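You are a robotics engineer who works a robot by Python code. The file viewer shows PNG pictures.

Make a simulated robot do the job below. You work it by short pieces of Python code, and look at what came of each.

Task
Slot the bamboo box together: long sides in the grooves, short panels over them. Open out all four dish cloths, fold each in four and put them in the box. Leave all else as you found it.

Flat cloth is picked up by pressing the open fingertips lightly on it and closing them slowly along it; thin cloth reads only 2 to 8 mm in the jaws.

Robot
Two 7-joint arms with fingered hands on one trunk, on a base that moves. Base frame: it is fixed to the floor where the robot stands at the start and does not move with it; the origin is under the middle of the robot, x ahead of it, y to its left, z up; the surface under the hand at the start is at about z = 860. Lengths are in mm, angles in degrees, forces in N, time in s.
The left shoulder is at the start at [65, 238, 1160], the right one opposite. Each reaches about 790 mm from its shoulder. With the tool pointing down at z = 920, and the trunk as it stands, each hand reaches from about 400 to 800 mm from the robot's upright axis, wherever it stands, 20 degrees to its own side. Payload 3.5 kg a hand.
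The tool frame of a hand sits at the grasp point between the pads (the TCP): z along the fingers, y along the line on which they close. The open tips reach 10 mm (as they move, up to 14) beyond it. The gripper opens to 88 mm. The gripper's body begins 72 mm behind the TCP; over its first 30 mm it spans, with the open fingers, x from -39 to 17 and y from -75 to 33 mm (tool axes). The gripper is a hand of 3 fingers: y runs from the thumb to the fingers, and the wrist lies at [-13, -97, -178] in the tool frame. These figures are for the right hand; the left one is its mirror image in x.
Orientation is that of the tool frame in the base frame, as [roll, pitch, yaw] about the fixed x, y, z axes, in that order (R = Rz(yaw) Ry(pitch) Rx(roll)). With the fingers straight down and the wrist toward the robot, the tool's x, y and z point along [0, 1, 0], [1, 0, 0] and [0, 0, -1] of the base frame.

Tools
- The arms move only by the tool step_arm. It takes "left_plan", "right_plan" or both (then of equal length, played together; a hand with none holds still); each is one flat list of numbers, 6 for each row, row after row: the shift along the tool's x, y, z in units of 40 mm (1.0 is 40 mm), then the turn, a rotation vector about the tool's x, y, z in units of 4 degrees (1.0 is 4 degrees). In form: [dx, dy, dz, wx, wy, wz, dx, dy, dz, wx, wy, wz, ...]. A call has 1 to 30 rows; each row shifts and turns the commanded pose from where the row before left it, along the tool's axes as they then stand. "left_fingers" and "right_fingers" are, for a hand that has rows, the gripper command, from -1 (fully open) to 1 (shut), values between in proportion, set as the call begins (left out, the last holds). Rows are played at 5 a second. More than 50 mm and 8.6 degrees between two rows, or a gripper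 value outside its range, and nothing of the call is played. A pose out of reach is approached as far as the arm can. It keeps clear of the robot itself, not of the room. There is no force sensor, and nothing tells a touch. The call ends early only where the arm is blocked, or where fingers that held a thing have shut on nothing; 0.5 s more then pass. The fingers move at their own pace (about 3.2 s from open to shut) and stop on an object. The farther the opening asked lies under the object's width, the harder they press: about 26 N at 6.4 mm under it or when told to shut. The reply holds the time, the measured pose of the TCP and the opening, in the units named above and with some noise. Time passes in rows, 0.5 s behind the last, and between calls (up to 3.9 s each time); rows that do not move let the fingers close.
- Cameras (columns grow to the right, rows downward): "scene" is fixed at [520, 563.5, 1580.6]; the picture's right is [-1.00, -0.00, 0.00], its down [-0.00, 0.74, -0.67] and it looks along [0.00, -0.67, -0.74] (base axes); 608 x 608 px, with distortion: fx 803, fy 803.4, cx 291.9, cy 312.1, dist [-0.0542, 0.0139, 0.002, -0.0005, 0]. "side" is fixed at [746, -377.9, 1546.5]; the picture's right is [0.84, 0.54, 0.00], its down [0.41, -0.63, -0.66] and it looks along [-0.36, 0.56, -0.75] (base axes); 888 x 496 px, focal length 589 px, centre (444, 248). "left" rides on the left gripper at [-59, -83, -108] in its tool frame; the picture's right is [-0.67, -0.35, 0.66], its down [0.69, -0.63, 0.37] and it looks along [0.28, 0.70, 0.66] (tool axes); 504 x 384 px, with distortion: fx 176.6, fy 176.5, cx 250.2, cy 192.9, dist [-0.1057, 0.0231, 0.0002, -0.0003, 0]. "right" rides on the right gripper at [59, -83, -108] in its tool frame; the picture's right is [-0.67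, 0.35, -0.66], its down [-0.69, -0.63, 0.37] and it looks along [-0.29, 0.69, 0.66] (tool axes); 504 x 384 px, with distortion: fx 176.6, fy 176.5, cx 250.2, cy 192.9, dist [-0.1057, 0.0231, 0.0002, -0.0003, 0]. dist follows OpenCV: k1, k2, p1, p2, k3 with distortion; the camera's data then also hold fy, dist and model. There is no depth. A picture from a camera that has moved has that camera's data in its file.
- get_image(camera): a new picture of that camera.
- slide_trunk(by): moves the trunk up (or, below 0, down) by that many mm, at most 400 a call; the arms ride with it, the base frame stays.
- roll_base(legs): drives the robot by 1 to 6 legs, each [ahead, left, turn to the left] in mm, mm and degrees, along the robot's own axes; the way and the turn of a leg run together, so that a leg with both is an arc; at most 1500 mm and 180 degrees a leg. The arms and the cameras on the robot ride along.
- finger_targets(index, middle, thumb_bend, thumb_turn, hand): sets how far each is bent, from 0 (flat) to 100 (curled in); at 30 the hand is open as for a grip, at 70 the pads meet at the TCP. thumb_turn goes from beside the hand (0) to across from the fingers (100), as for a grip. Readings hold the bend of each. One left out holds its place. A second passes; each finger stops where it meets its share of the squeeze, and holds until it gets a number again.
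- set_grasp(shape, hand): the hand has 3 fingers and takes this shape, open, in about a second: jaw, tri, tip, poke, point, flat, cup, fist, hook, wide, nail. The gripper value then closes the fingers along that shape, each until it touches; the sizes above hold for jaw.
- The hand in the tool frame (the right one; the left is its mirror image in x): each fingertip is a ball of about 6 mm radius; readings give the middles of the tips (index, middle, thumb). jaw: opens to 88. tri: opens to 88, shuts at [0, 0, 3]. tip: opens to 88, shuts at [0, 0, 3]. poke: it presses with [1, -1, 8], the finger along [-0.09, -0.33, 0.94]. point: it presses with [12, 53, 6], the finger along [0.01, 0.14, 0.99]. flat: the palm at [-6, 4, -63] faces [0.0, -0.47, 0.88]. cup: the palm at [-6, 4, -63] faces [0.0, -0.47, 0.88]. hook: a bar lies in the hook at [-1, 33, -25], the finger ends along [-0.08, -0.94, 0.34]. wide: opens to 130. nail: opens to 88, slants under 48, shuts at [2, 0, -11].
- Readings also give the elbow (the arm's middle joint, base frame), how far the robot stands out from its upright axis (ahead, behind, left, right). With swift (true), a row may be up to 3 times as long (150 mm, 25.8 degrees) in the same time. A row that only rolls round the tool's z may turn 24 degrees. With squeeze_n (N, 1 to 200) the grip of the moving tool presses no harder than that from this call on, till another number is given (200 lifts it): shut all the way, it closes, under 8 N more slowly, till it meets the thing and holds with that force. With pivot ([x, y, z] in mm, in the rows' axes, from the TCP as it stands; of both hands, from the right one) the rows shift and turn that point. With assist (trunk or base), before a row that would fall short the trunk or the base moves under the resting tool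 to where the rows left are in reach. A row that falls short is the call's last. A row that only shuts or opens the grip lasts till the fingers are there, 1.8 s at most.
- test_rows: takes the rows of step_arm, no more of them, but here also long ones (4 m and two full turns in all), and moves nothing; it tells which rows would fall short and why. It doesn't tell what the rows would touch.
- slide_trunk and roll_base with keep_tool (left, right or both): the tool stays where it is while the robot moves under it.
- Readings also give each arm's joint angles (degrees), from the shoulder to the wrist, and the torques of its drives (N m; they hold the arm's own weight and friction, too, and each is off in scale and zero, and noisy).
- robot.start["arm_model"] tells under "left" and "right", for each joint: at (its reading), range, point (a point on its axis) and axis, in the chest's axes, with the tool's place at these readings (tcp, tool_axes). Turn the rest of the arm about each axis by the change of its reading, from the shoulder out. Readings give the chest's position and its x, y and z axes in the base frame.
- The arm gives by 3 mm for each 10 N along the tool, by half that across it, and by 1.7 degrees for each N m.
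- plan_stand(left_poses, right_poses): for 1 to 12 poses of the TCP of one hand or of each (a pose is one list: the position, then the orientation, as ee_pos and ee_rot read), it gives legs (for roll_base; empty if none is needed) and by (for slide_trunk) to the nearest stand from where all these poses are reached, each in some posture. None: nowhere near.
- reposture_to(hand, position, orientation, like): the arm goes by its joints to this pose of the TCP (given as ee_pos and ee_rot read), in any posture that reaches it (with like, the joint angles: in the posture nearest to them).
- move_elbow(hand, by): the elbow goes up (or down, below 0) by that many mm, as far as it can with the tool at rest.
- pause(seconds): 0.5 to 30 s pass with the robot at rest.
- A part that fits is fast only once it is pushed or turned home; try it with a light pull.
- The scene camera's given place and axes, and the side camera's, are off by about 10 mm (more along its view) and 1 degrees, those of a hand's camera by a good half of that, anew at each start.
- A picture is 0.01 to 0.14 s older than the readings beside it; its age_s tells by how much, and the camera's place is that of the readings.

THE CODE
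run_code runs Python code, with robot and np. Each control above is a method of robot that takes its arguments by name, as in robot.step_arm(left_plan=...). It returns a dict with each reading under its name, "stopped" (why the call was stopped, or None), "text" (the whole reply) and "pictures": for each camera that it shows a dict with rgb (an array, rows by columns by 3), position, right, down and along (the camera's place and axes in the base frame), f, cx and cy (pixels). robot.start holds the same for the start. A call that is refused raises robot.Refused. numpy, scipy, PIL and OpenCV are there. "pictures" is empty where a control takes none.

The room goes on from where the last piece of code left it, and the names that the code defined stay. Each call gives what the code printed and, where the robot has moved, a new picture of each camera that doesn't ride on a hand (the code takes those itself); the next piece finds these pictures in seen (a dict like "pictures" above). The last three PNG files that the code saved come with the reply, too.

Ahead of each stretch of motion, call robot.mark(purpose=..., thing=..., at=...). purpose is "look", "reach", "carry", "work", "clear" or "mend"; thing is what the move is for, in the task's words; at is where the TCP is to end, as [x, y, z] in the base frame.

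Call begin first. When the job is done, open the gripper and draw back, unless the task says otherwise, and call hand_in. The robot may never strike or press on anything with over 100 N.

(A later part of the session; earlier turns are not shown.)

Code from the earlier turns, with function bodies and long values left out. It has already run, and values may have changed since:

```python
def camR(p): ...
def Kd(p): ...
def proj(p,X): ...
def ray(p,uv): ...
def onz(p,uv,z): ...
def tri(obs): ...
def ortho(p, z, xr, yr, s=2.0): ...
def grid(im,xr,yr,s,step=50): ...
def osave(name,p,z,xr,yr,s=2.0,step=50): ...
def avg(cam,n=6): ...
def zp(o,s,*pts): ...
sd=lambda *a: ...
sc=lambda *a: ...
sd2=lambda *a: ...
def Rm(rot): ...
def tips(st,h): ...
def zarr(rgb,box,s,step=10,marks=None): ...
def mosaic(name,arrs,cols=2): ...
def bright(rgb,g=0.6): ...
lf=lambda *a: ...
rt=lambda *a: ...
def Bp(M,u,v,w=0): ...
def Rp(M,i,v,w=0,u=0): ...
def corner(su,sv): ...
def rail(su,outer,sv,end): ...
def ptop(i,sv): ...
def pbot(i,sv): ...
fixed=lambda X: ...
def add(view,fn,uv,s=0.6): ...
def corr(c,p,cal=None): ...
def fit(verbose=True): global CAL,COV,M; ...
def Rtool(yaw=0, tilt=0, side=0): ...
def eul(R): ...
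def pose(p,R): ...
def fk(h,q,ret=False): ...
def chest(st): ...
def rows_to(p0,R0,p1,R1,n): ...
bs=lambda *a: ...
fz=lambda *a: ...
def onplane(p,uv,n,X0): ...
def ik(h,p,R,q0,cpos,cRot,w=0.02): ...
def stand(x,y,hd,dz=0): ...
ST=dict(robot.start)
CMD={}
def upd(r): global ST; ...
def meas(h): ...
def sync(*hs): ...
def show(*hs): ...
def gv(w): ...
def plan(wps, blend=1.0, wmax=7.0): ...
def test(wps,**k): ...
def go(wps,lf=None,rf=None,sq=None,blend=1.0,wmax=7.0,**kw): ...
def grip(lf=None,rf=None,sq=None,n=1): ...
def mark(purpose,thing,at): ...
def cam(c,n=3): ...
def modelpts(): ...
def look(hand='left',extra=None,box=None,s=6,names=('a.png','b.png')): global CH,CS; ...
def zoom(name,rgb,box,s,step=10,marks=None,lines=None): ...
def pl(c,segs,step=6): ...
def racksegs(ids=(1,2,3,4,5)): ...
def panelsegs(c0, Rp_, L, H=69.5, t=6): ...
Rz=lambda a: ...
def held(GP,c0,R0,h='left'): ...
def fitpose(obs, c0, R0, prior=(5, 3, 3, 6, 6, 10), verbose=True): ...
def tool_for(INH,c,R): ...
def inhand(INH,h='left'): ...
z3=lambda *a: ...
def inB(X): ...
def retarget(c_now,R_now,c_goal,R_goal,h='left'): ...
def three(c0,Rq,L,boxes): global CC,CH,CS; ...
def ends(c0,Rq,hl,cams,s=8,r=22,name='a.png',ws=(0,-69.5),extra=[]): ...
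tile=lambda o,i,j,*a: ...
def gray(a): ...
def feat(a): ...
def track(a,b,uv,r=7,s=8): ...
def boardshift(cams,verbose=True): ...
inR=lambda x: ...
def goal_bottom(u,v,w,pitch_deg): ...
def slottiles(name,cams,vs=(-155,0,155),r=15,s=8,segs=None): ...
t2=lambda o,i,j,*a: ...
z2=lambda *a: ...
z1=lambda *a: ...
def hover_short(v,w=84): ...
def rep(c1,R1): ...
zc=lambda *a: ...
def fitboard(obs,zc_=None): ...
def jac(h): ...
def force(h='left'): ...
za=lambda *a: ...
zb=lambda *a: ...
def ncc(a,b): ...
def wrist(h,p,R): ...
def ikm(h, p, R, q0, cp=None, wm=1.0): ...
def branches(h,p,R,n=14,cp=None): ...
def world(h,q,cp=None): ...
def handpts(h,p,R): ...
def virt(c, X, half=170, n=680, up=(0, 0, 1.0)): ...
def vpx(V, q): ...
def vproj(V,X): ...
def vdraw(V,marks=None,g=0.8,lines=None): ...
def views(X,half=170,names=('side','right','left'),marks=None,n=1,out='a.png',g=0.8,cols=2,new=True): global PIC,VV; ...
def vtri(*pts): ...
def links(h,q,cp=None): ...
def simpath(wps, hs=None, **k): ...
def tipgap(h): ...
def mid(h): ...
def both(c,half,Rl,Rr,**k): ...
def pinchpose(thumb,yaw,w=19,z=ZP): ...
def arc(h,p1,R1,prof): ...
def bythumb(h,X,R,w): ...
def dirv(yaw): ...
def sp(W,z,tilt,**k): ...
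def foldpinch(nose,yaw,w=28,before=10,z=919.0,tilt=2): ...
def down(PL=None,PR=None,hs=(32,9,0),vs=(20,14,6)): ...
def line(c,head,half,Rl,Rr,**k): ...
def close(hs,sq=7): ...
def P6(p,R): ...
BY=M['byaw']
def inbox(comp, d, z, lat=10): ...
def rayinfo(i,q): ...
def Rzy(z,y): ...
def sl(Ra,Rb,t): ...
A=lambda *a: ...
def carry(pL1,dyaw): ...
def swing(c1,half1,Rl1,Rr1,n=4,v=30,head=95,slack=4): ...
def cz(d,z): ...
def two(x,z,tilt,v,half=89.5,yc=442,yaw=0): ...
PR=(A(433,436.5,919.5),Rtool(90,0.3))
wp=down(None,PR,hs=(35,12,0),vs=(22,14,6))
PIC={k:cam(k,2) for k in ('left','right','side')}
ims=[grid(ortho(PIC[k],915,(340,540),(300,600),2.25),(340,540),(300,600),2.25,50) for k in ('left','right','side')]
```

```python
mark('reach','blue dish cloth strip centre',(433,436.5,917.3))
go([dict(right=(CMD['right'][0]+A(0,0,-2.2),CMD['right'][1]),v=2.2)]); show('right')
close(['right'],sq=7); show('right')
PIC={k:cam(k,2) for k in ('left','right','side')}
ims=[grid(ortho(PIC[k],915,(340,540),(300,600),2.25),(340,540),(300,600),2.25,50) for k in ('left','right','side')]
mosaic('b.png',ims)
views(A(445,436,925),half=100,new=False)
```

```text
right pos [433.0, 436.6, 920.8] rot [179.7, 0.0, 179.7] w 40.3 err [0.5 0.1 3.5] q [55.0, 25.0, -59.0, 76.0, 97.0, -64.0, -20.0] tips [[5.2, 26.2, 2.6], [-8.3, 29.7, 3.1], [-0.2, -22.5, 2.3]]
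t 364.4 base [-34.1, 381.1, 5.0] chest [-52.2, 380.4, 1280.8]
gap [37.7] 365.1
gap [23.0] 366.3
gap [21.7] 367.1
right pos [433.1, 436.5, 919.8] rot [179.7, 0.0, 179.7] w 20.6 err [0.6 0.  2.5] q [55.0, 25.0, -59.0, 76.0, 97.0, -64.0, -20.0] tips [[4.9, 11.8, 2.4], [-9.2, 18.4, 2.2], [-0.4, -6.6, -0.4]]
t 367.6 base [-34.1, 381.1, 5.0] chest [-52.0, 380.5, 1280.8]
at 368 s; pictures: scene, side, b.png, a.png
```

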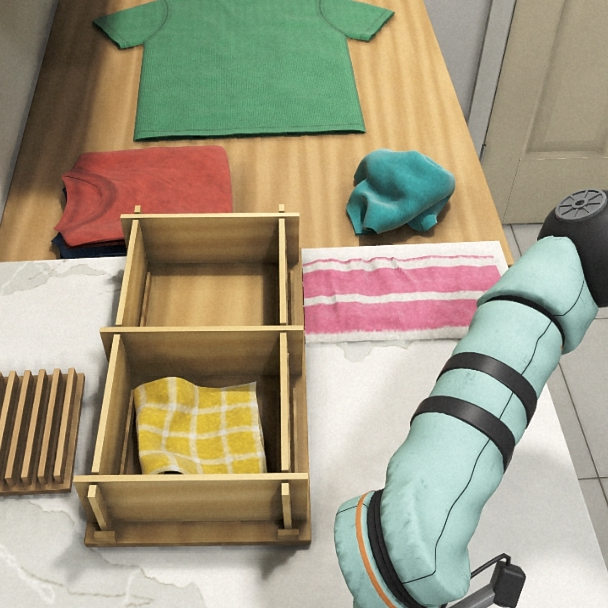

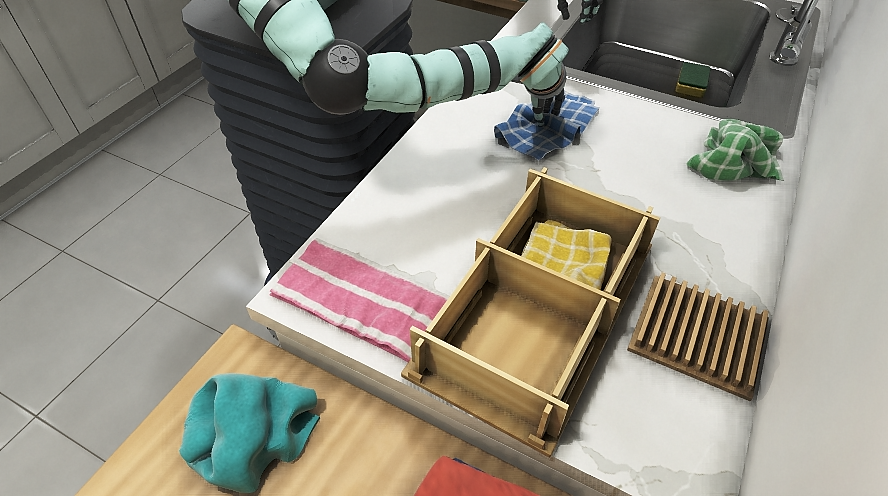

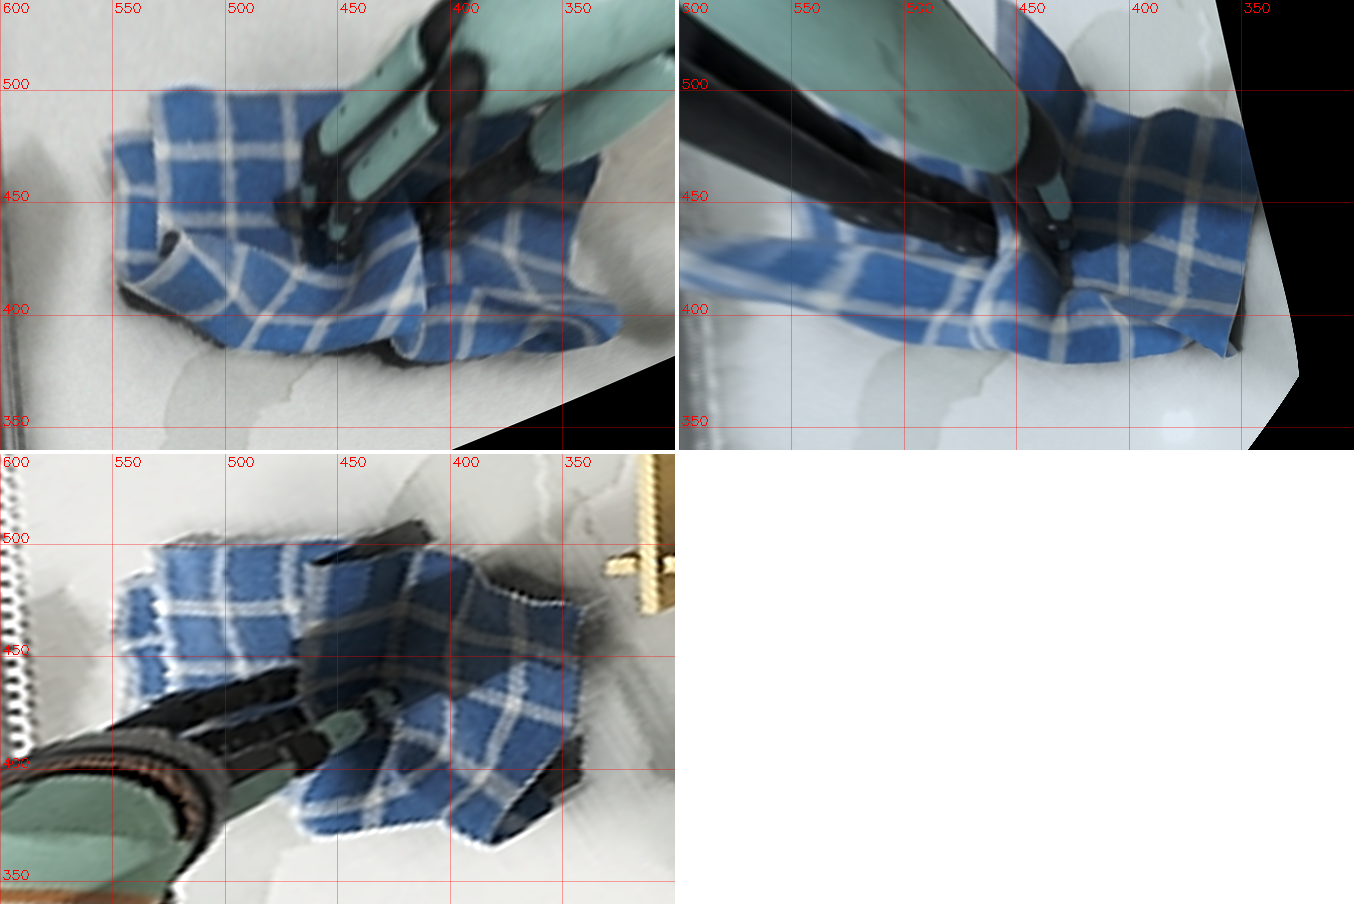

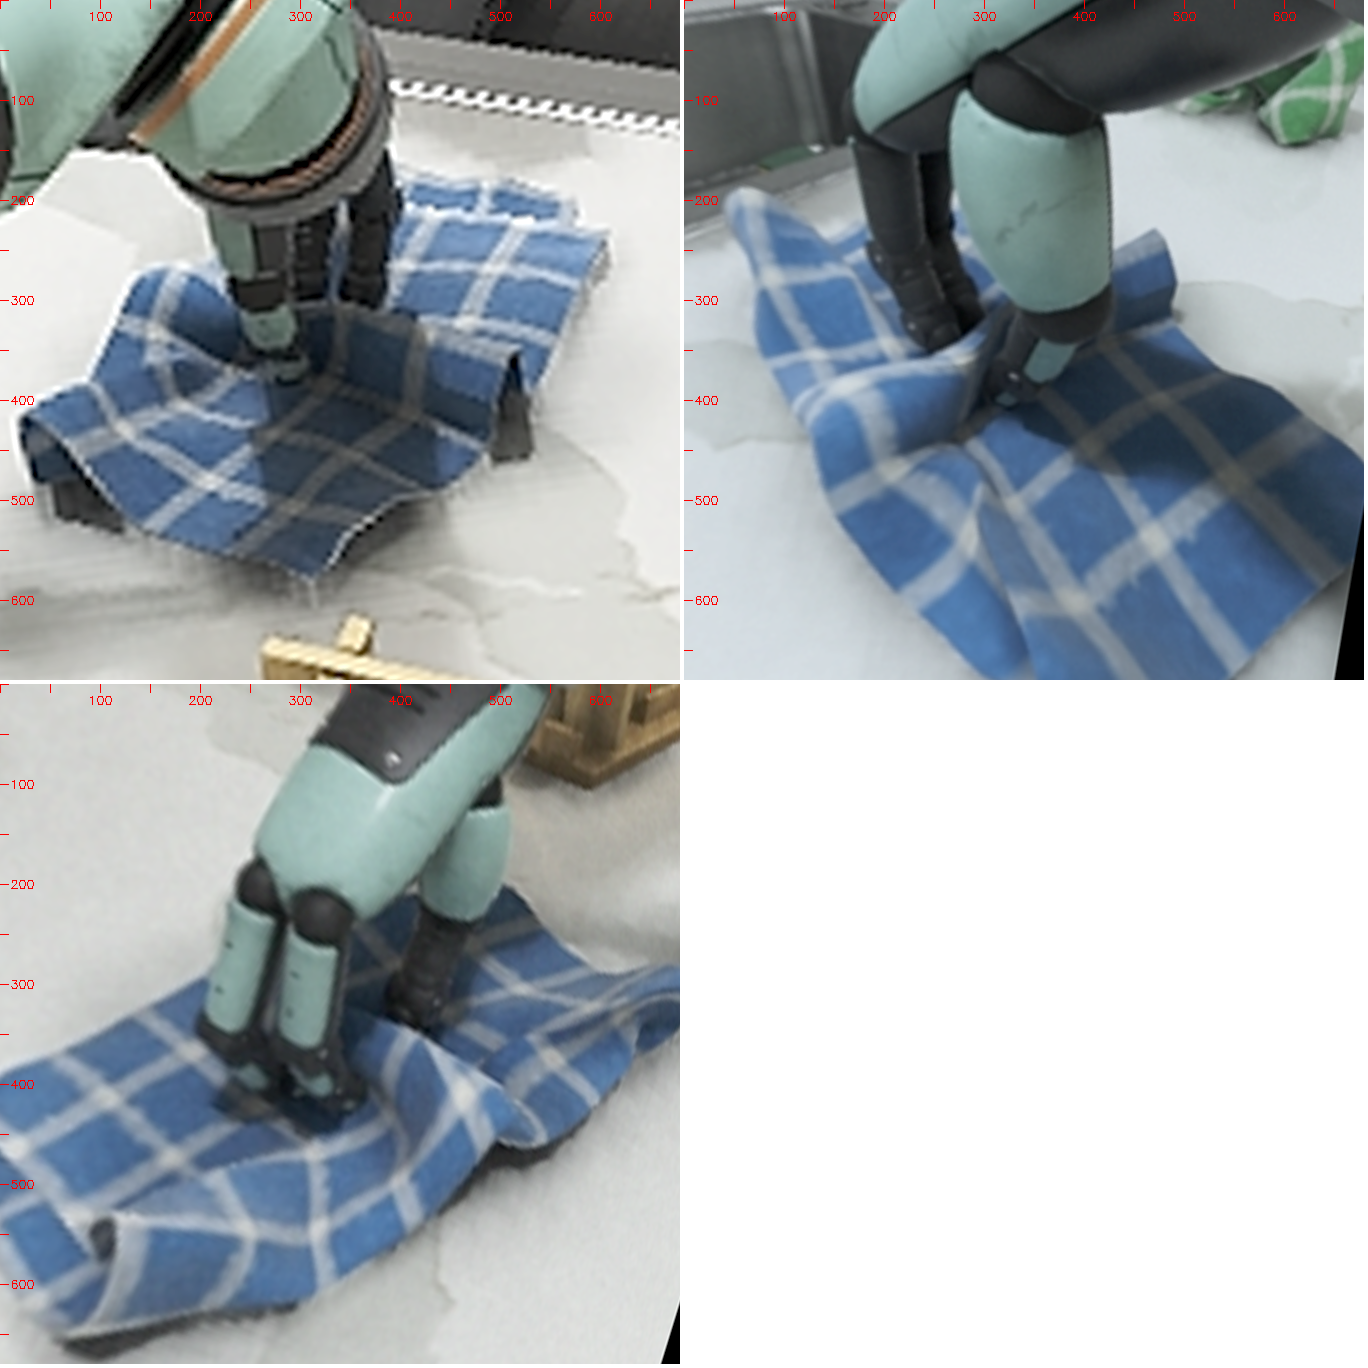

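```python
mark('work','blue dish cloth (second fold)',(433,436,1065))
Rr=CMD['right'][1]
go([dict(right=(A(432.5,437,920),Rr),v=0.9)],rf=1,sq=12); print(tipgap('right'),ST['right_fingertips'])
go([dict(right=(A(432.5,438,945),Rr),v=8)]); print(tipgap('right'),ST['right_fingertips'])
views(A(440,436,930),half=110,n=1)
```

```text
13.8 [[5.1, 10.0, 1.9], [-9.2, 11.8, 1.9], [0.8, -2.9, -0.2]]
13.8 [[5.1, 10.0, 1.9], [-9.2, 11.8, 1.9], [0.8, -2.9, -0.2]]
at 370 s; pictures: scene, side, a.png
```

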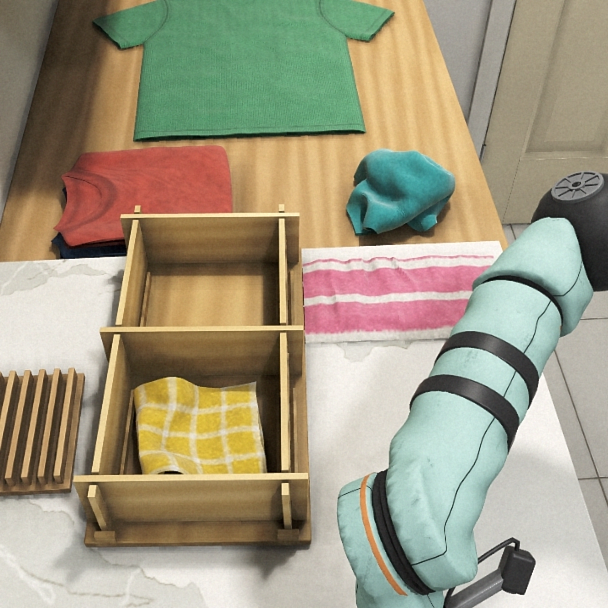

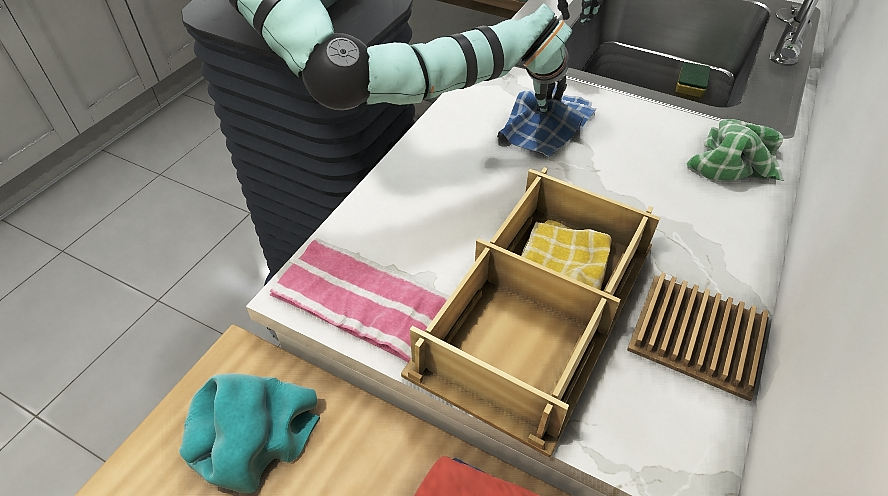

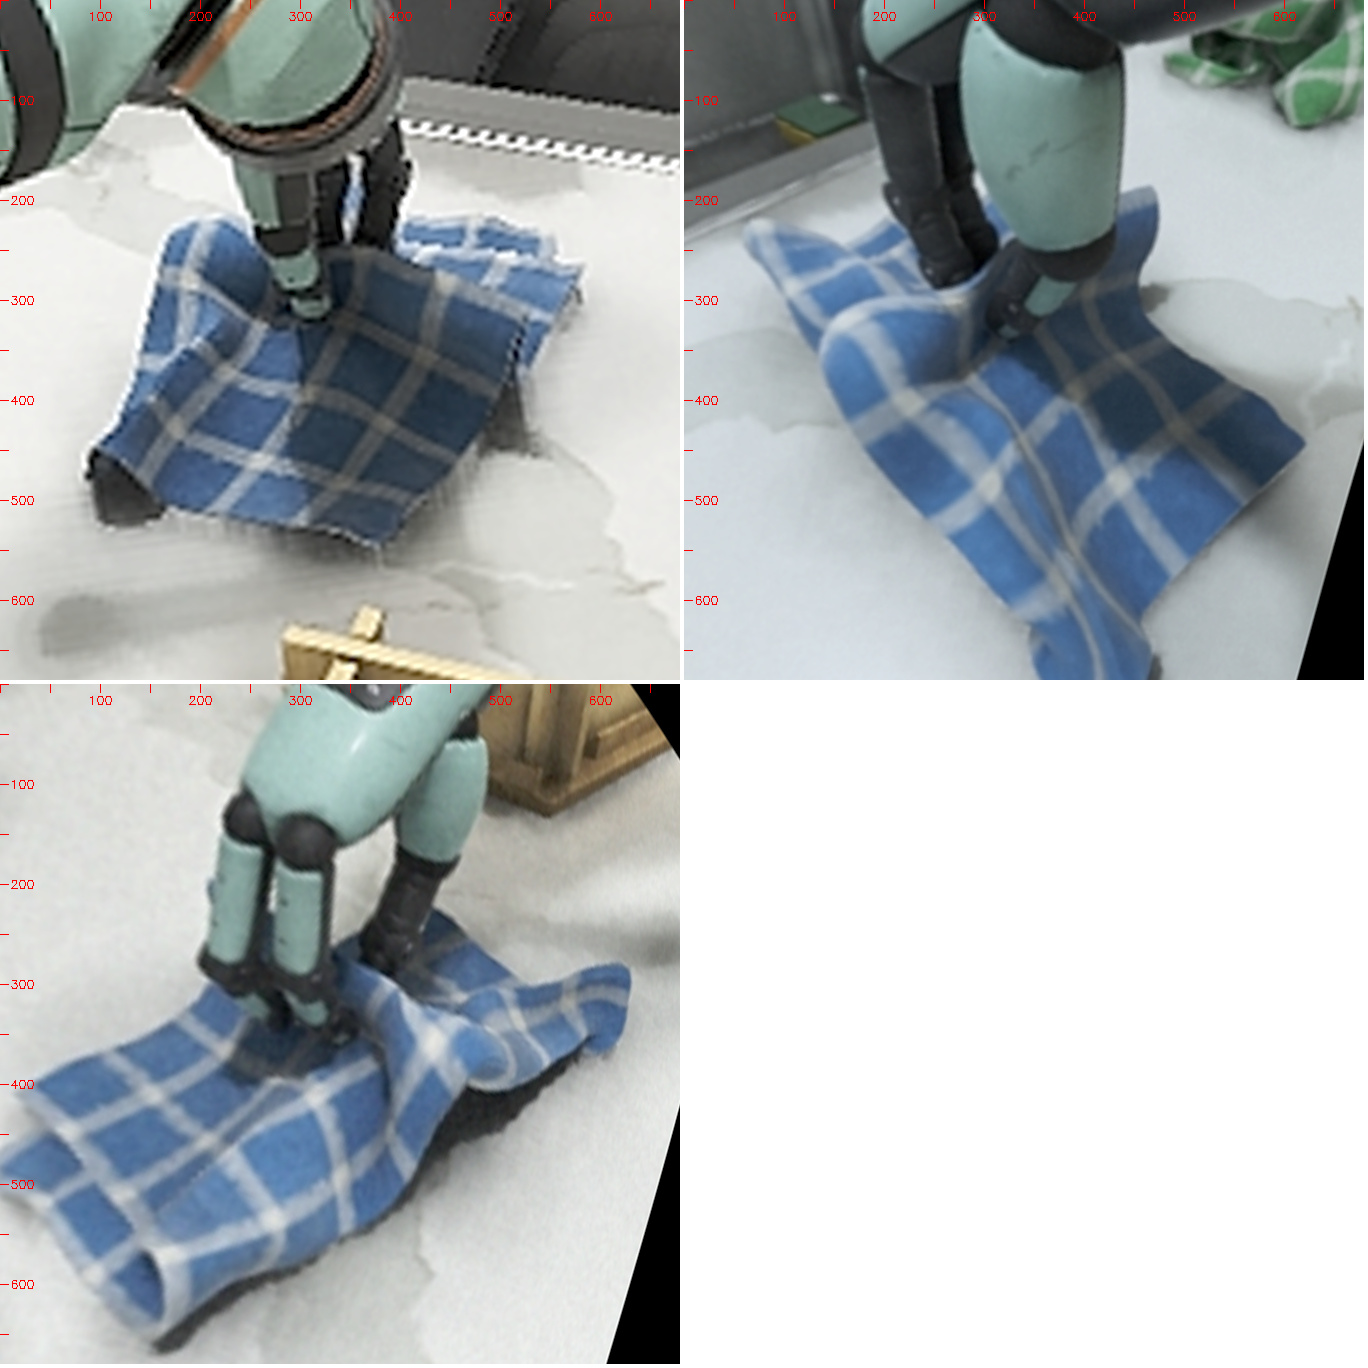

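```python
go([dict(right=(A(432.5,438,1010),Rr),v=14),dict(right=(A(436,425,1070),Rtool(80,0)),v=18)])
print(tipgap('right'),ST['right_fingertips'],BY)
views(A(436,425,1020),half=110,n=1)
```

```text
13.8 [[5.1, 10.0, 1.9], [-9.2, 11.8, 1.9], [0.8, -2.9, -0.2]] 2.1307002144903078
at 373 s; pictures: scene, side, a.png
```

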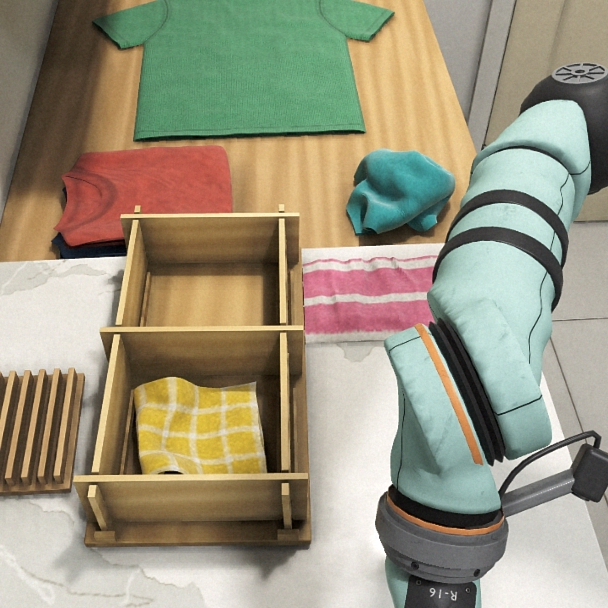

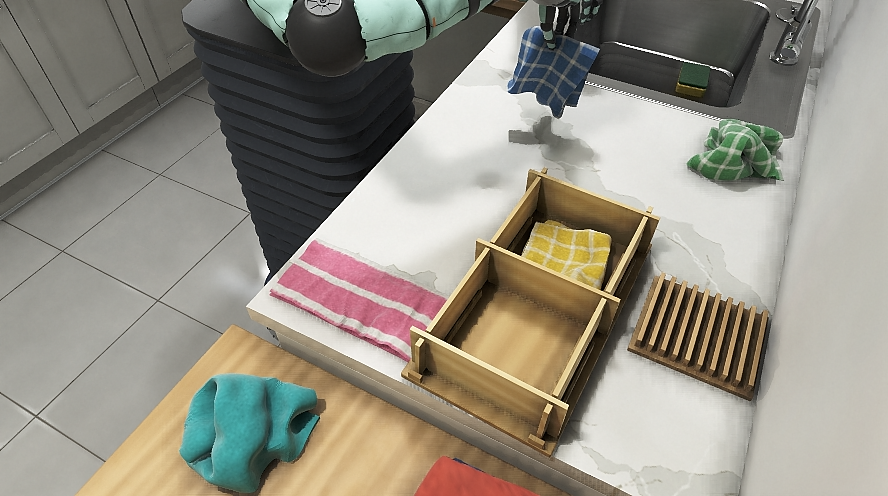

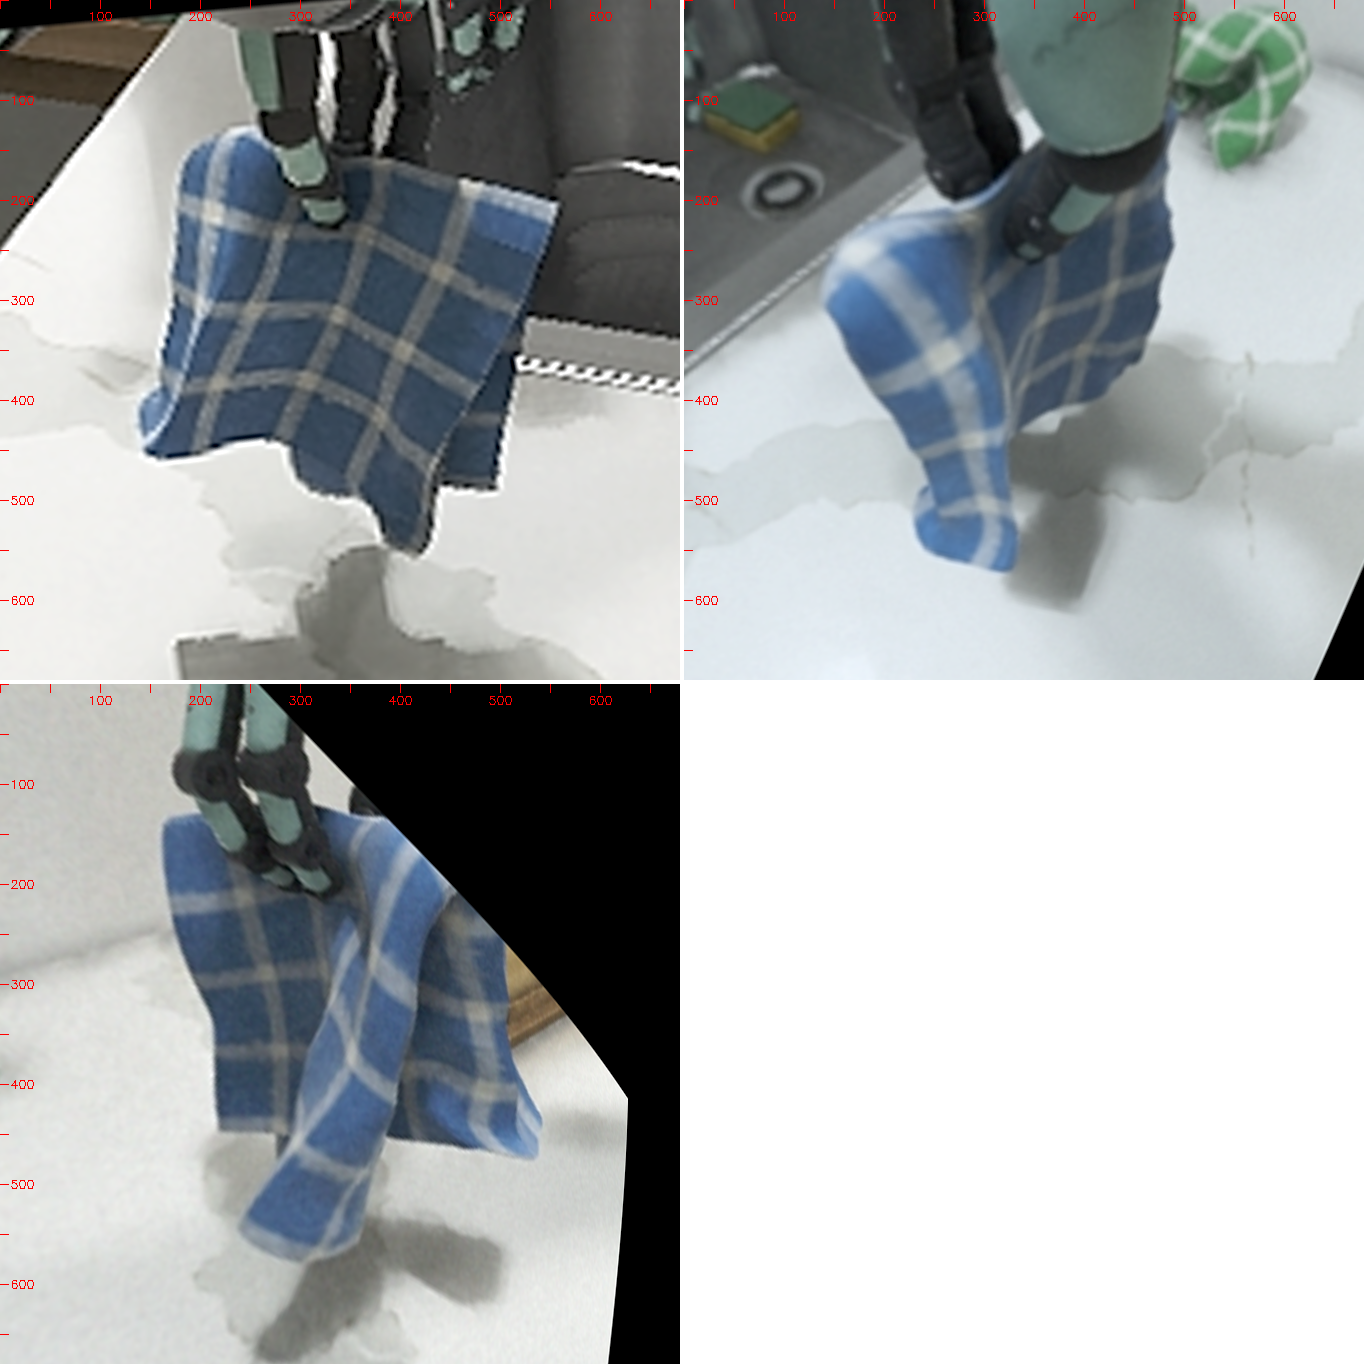

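```python
pT,RT=meas('right')
for nm,pts in dict(thumb_fold=[(0,(150,455)),(2,(535,470)),(1,(310,568))],fing_hem=[(0,(497,490)),(2,(217,445))],wing1=[(0,(330,497)),(2,(242,550))],wing2=[(0,(295,470)),(2,(355,545))],thumb_hem=[(0,(420,555)),(1,(455,365))],top_hem=[(0,(555,205)),(2,(168,140))],top_fold=[(0,(185,165)),(1,(140,290))]).items():
    X,e=vtri(*pts); print(nm,X,e,'tool',(RT.T@(X-pT)).round(0))
print(PIC['left']['position'])
views(A(425,440,1010),half=80,n=2)
```

```text
thumb_fold [382.  390.9 981.9] [[-0.5, 0.9], [-3.3, -0.4], [-1.2, -1.7]] tool [ 47. -43.  89.]
fing_hem [486.2 441.5 963.5] [[0.4, -0.2], [0.5, -0.1]] tool [-47.  25. 108.]
wing1 [434.3 455.1 946. ] [[7.8, -2.7], [12.2, -1.4]] tool [  7.  30. 125.]
wing2 [415.1 438.  956.2] [[0.3, -0.1], [0.5, -0.1]] tool [ 23.  10. 115.]
thumb_hem [478.8 399.6 967.5] [[3.6, -2.1], [-5.0, 2.0]] tool [-47. -17. 104.]
top_hem [ 502.6  439.8 1076.4] [[0.5, -0.5], [0.8, 0.0]] tool [-63.  26.  -5.]
top_fold [ 384.3  433.5 1075.9] [[3.4, -3.2], [-9.0, 3.8]] tool [52. -0. -5.]
[ 285.69442739  572.8286007  1118.12515216]
at 373 s; pictures: a.png
```

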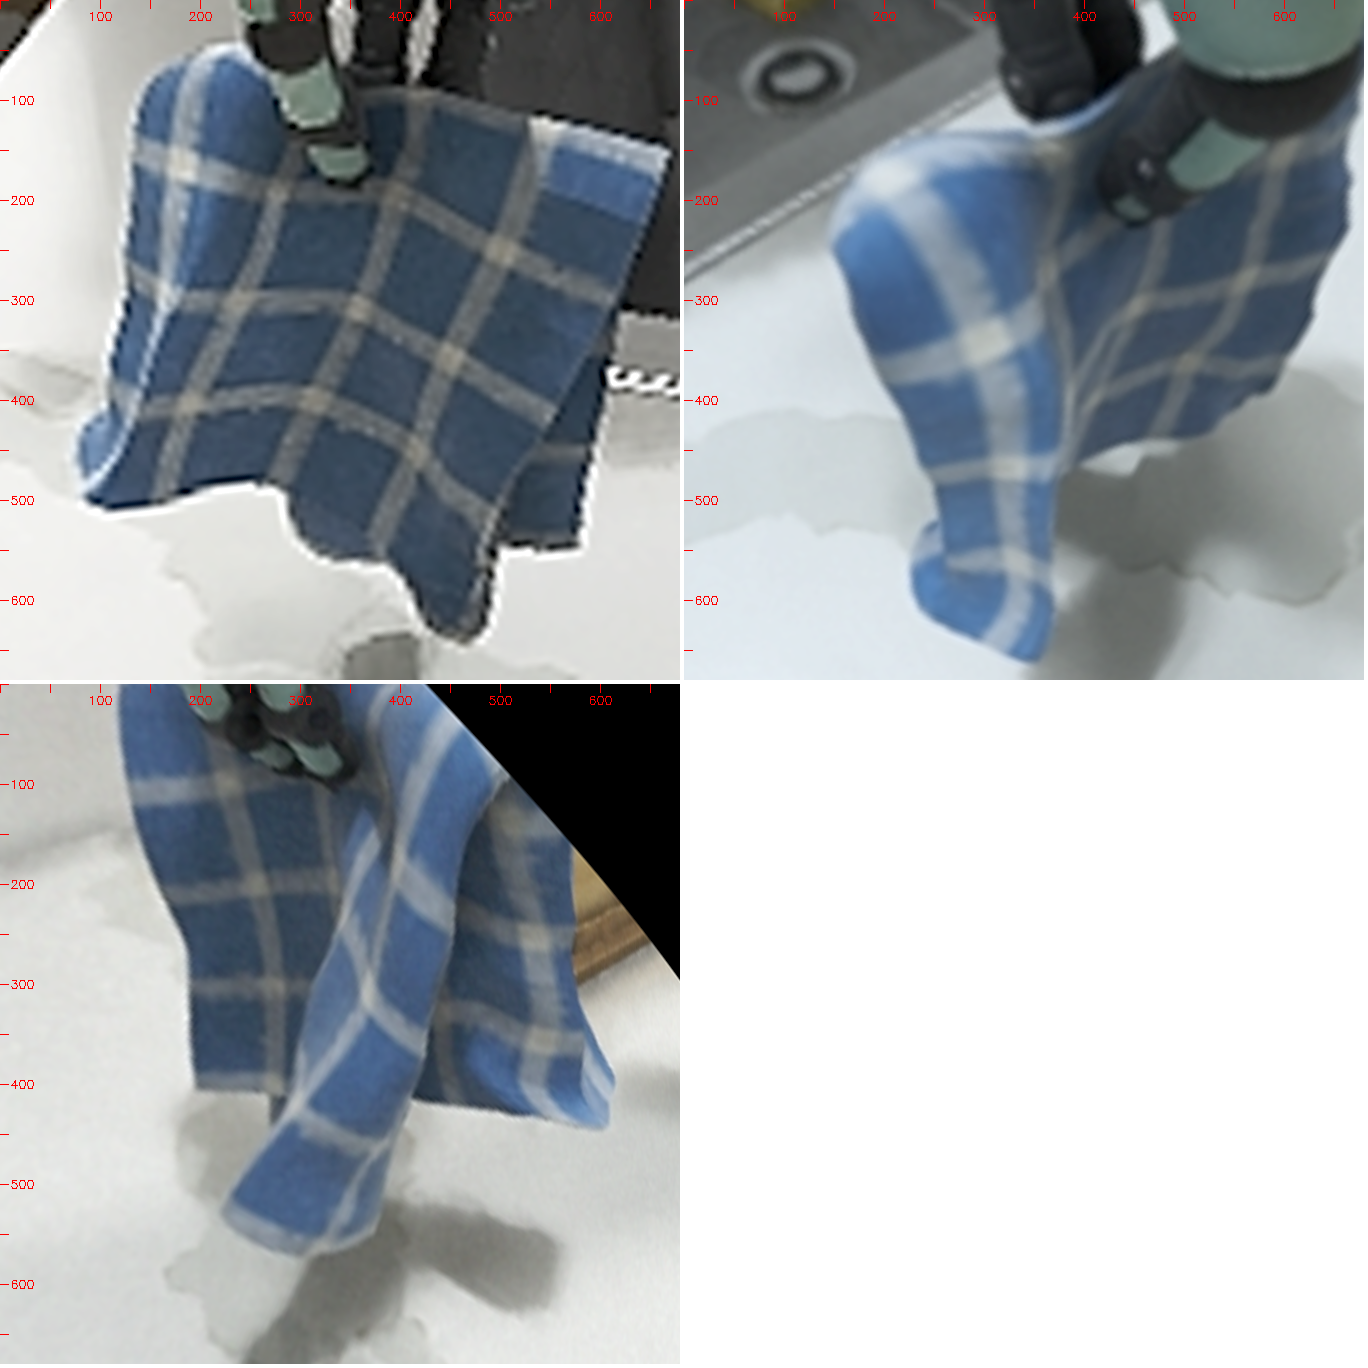

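```python
def Rb(t): return Rtool(BY,t)
lat=6
wA=[dict(right=(A(560,290,1135),Rtool(35,12)),v=34),dict(right=(inbox(1,190,1128,lat),Rb(22)),v=32),dict(right=(inbox(1,192,1070,lat),Rb(22)),v=18)]
wB=[dict(right=(inbox(1,150,1038,lat),Rb(18)),v=16),dict(right=(inbox(1,85,1014,lat),Rb(12)),v=16),dict(right=(inbox(1,30,1003,lat),Rb(3)),v=14)]
wC=[dict(right=(inbox(1,30,988,lat),Rb(-4)),v=8),dict(right=(inbox(1,34,972,lat),Rb(-8)),v=7)]
test(wA+wB+wC); simpath(wA+wB+wC); print(inbox(1,192,1070,lat))
PIC={k:cam(k,2) for k in ('scene','side')}
views(A(597,154,945),half=110,names=('scene','side'),new=False)
```

```text
33 rows: every row is in reach
right lowest elbow [ 242.  -31. 1179.] min wrist z 1162.0 max err 0.0 end q [ 51.  51. -50.  82.  72. -77.  65.]
[ 714.30292474  164.58978491 1070.        ]
at 373 s; pictures: scene, side, a.png
```

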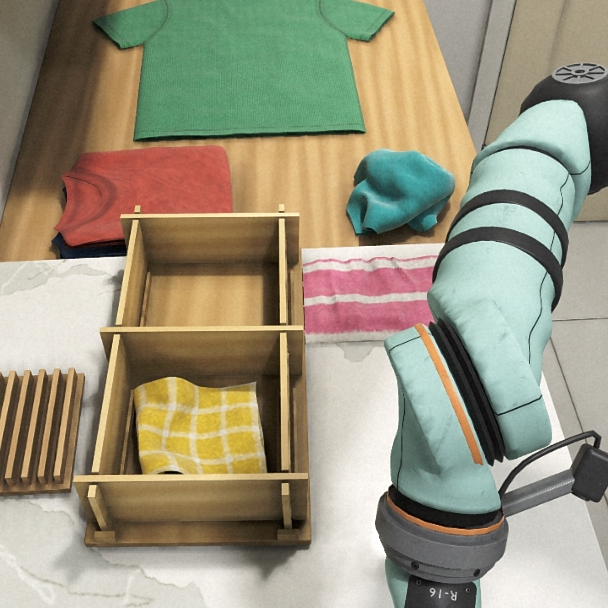

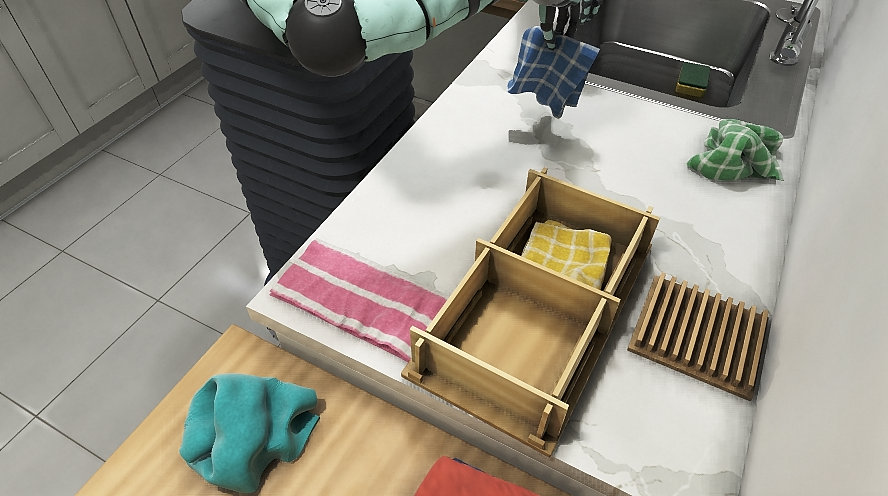

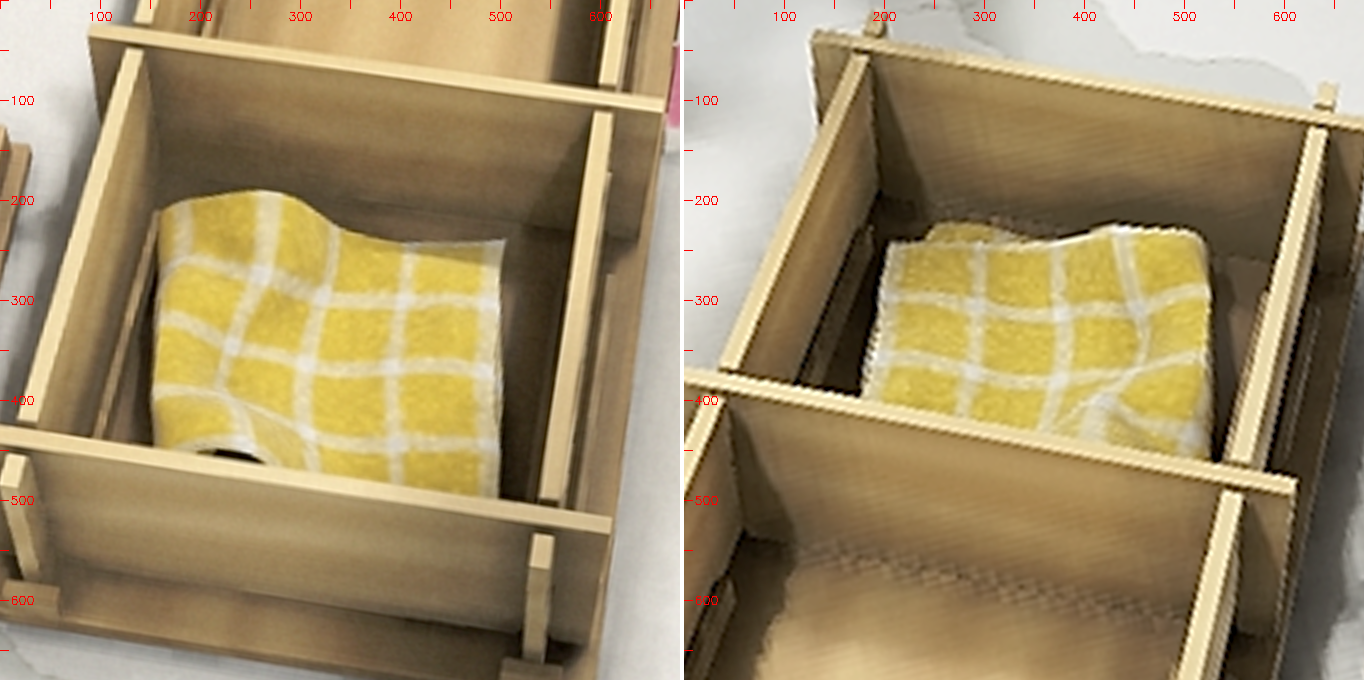

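```python
wA=[dict(right=(A(540,310,1135),Rtool(40,10)),v=32),dict(right=(inbox(1,190,1130,lat),Rb(22)),v=30),dict(right=(inbox(1,198,1072,lat),Rb(22)),v=14)]
if test(wA):
    mark('carry','blue dish cloth',inbox(1,34,972,lat))
    go(wA); print(tipgap('right')); show('right')
    views(inbox(1,190,1015,lat),half=110,names=('scene','side','right','left'))
```

```text
19 rows: every row is in reach
14.3
right pos [720.8, 164.0, 1073.7] rot [157.9, -0.1, 92.2] w 12.6 err [ 0.5 -0.8  1.7] q [63.0, 42.0, -48.0, 57.0, 46.0, -46.0, 53.0] tips [[5.1, 10.0, 1.9], [-8.9, 13.0, 1.6], [-0.2, -2.8, 0.2]]
t 377.5 base [-34.1, 381.1, 5.0] chest [-51.0, 379.7, 1280.8]
at 378 s; pictures: scene, side, a.png
```

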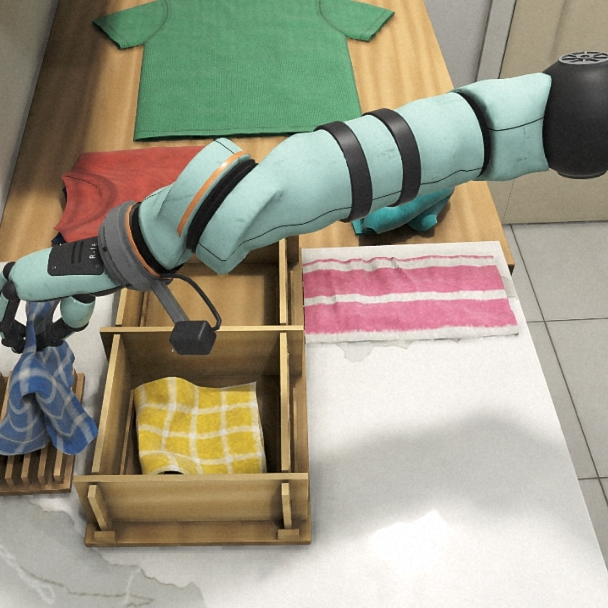

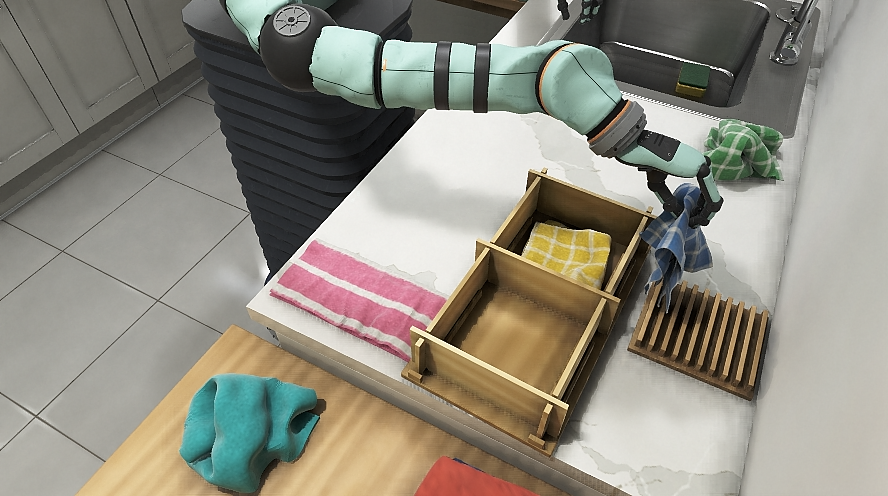

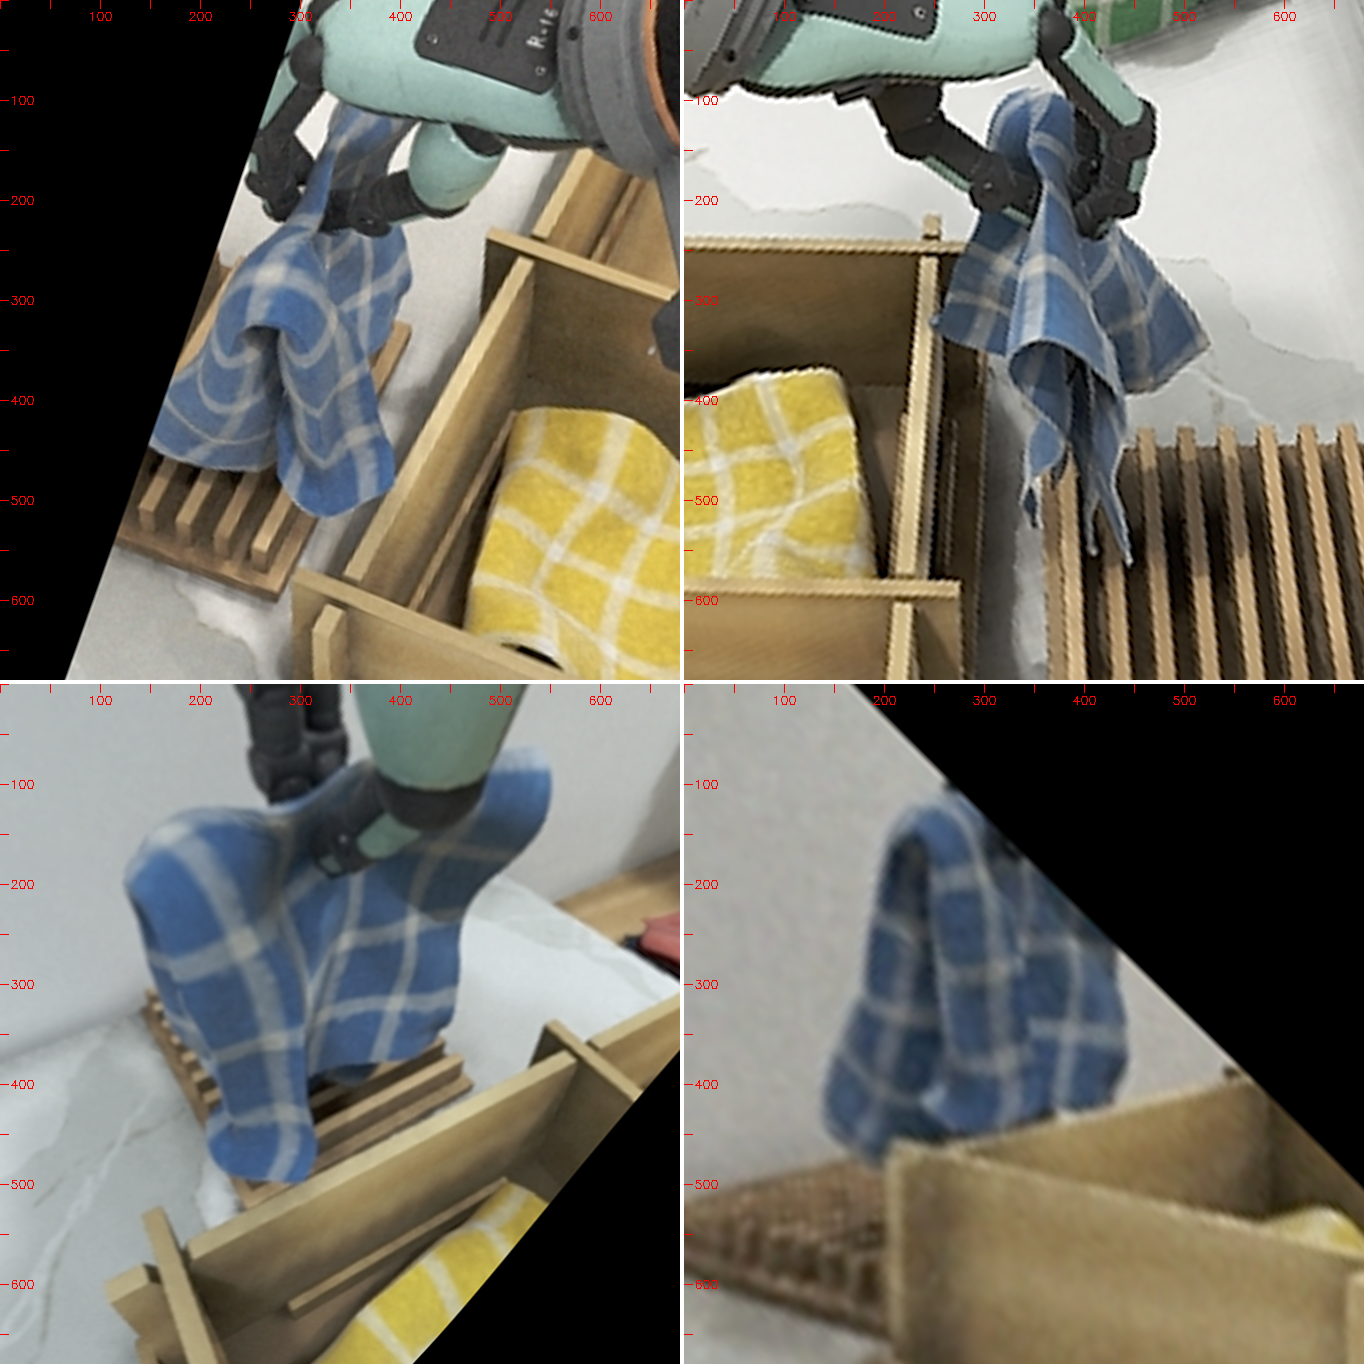

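```python
wB=[dict(right=(inbox(1,188,1052,lat),Rb(22)),v=12),dict(right=(inbox(1,150,1034,lat),Rb(20)),v=14),dict(right=(inbox(1,85,1014,lat),Rb(14)),v=16),dict(right=(inbox(1,45,1006,lat),Rb(6)),v=14)]
go(wB); print(tipgap('right')); show('right')
views(inbox(1,95,990,lat),half=110,names=('scene','side','right','left'))
```

```text
14.3
right pos [567.0, 157.7, 1007.1] rot [174.0, -0.2, 92.1] w 12.6 err [-0.4 -1.4  1.1] q [46.0, 56.0, -46.0, 94.0, 57.0, -72.0, 72.0] tips [[5.1, 10.0, 1.9], [-8.9, 13.0, 1.6], [-0.2, -2.8, 0.2]]
t 381.1 base [-34.1, 381.1, 5.0] chest [-51.8, 379.3, 1281.1]
at 381 s; pictures: scene, side, a.png
```

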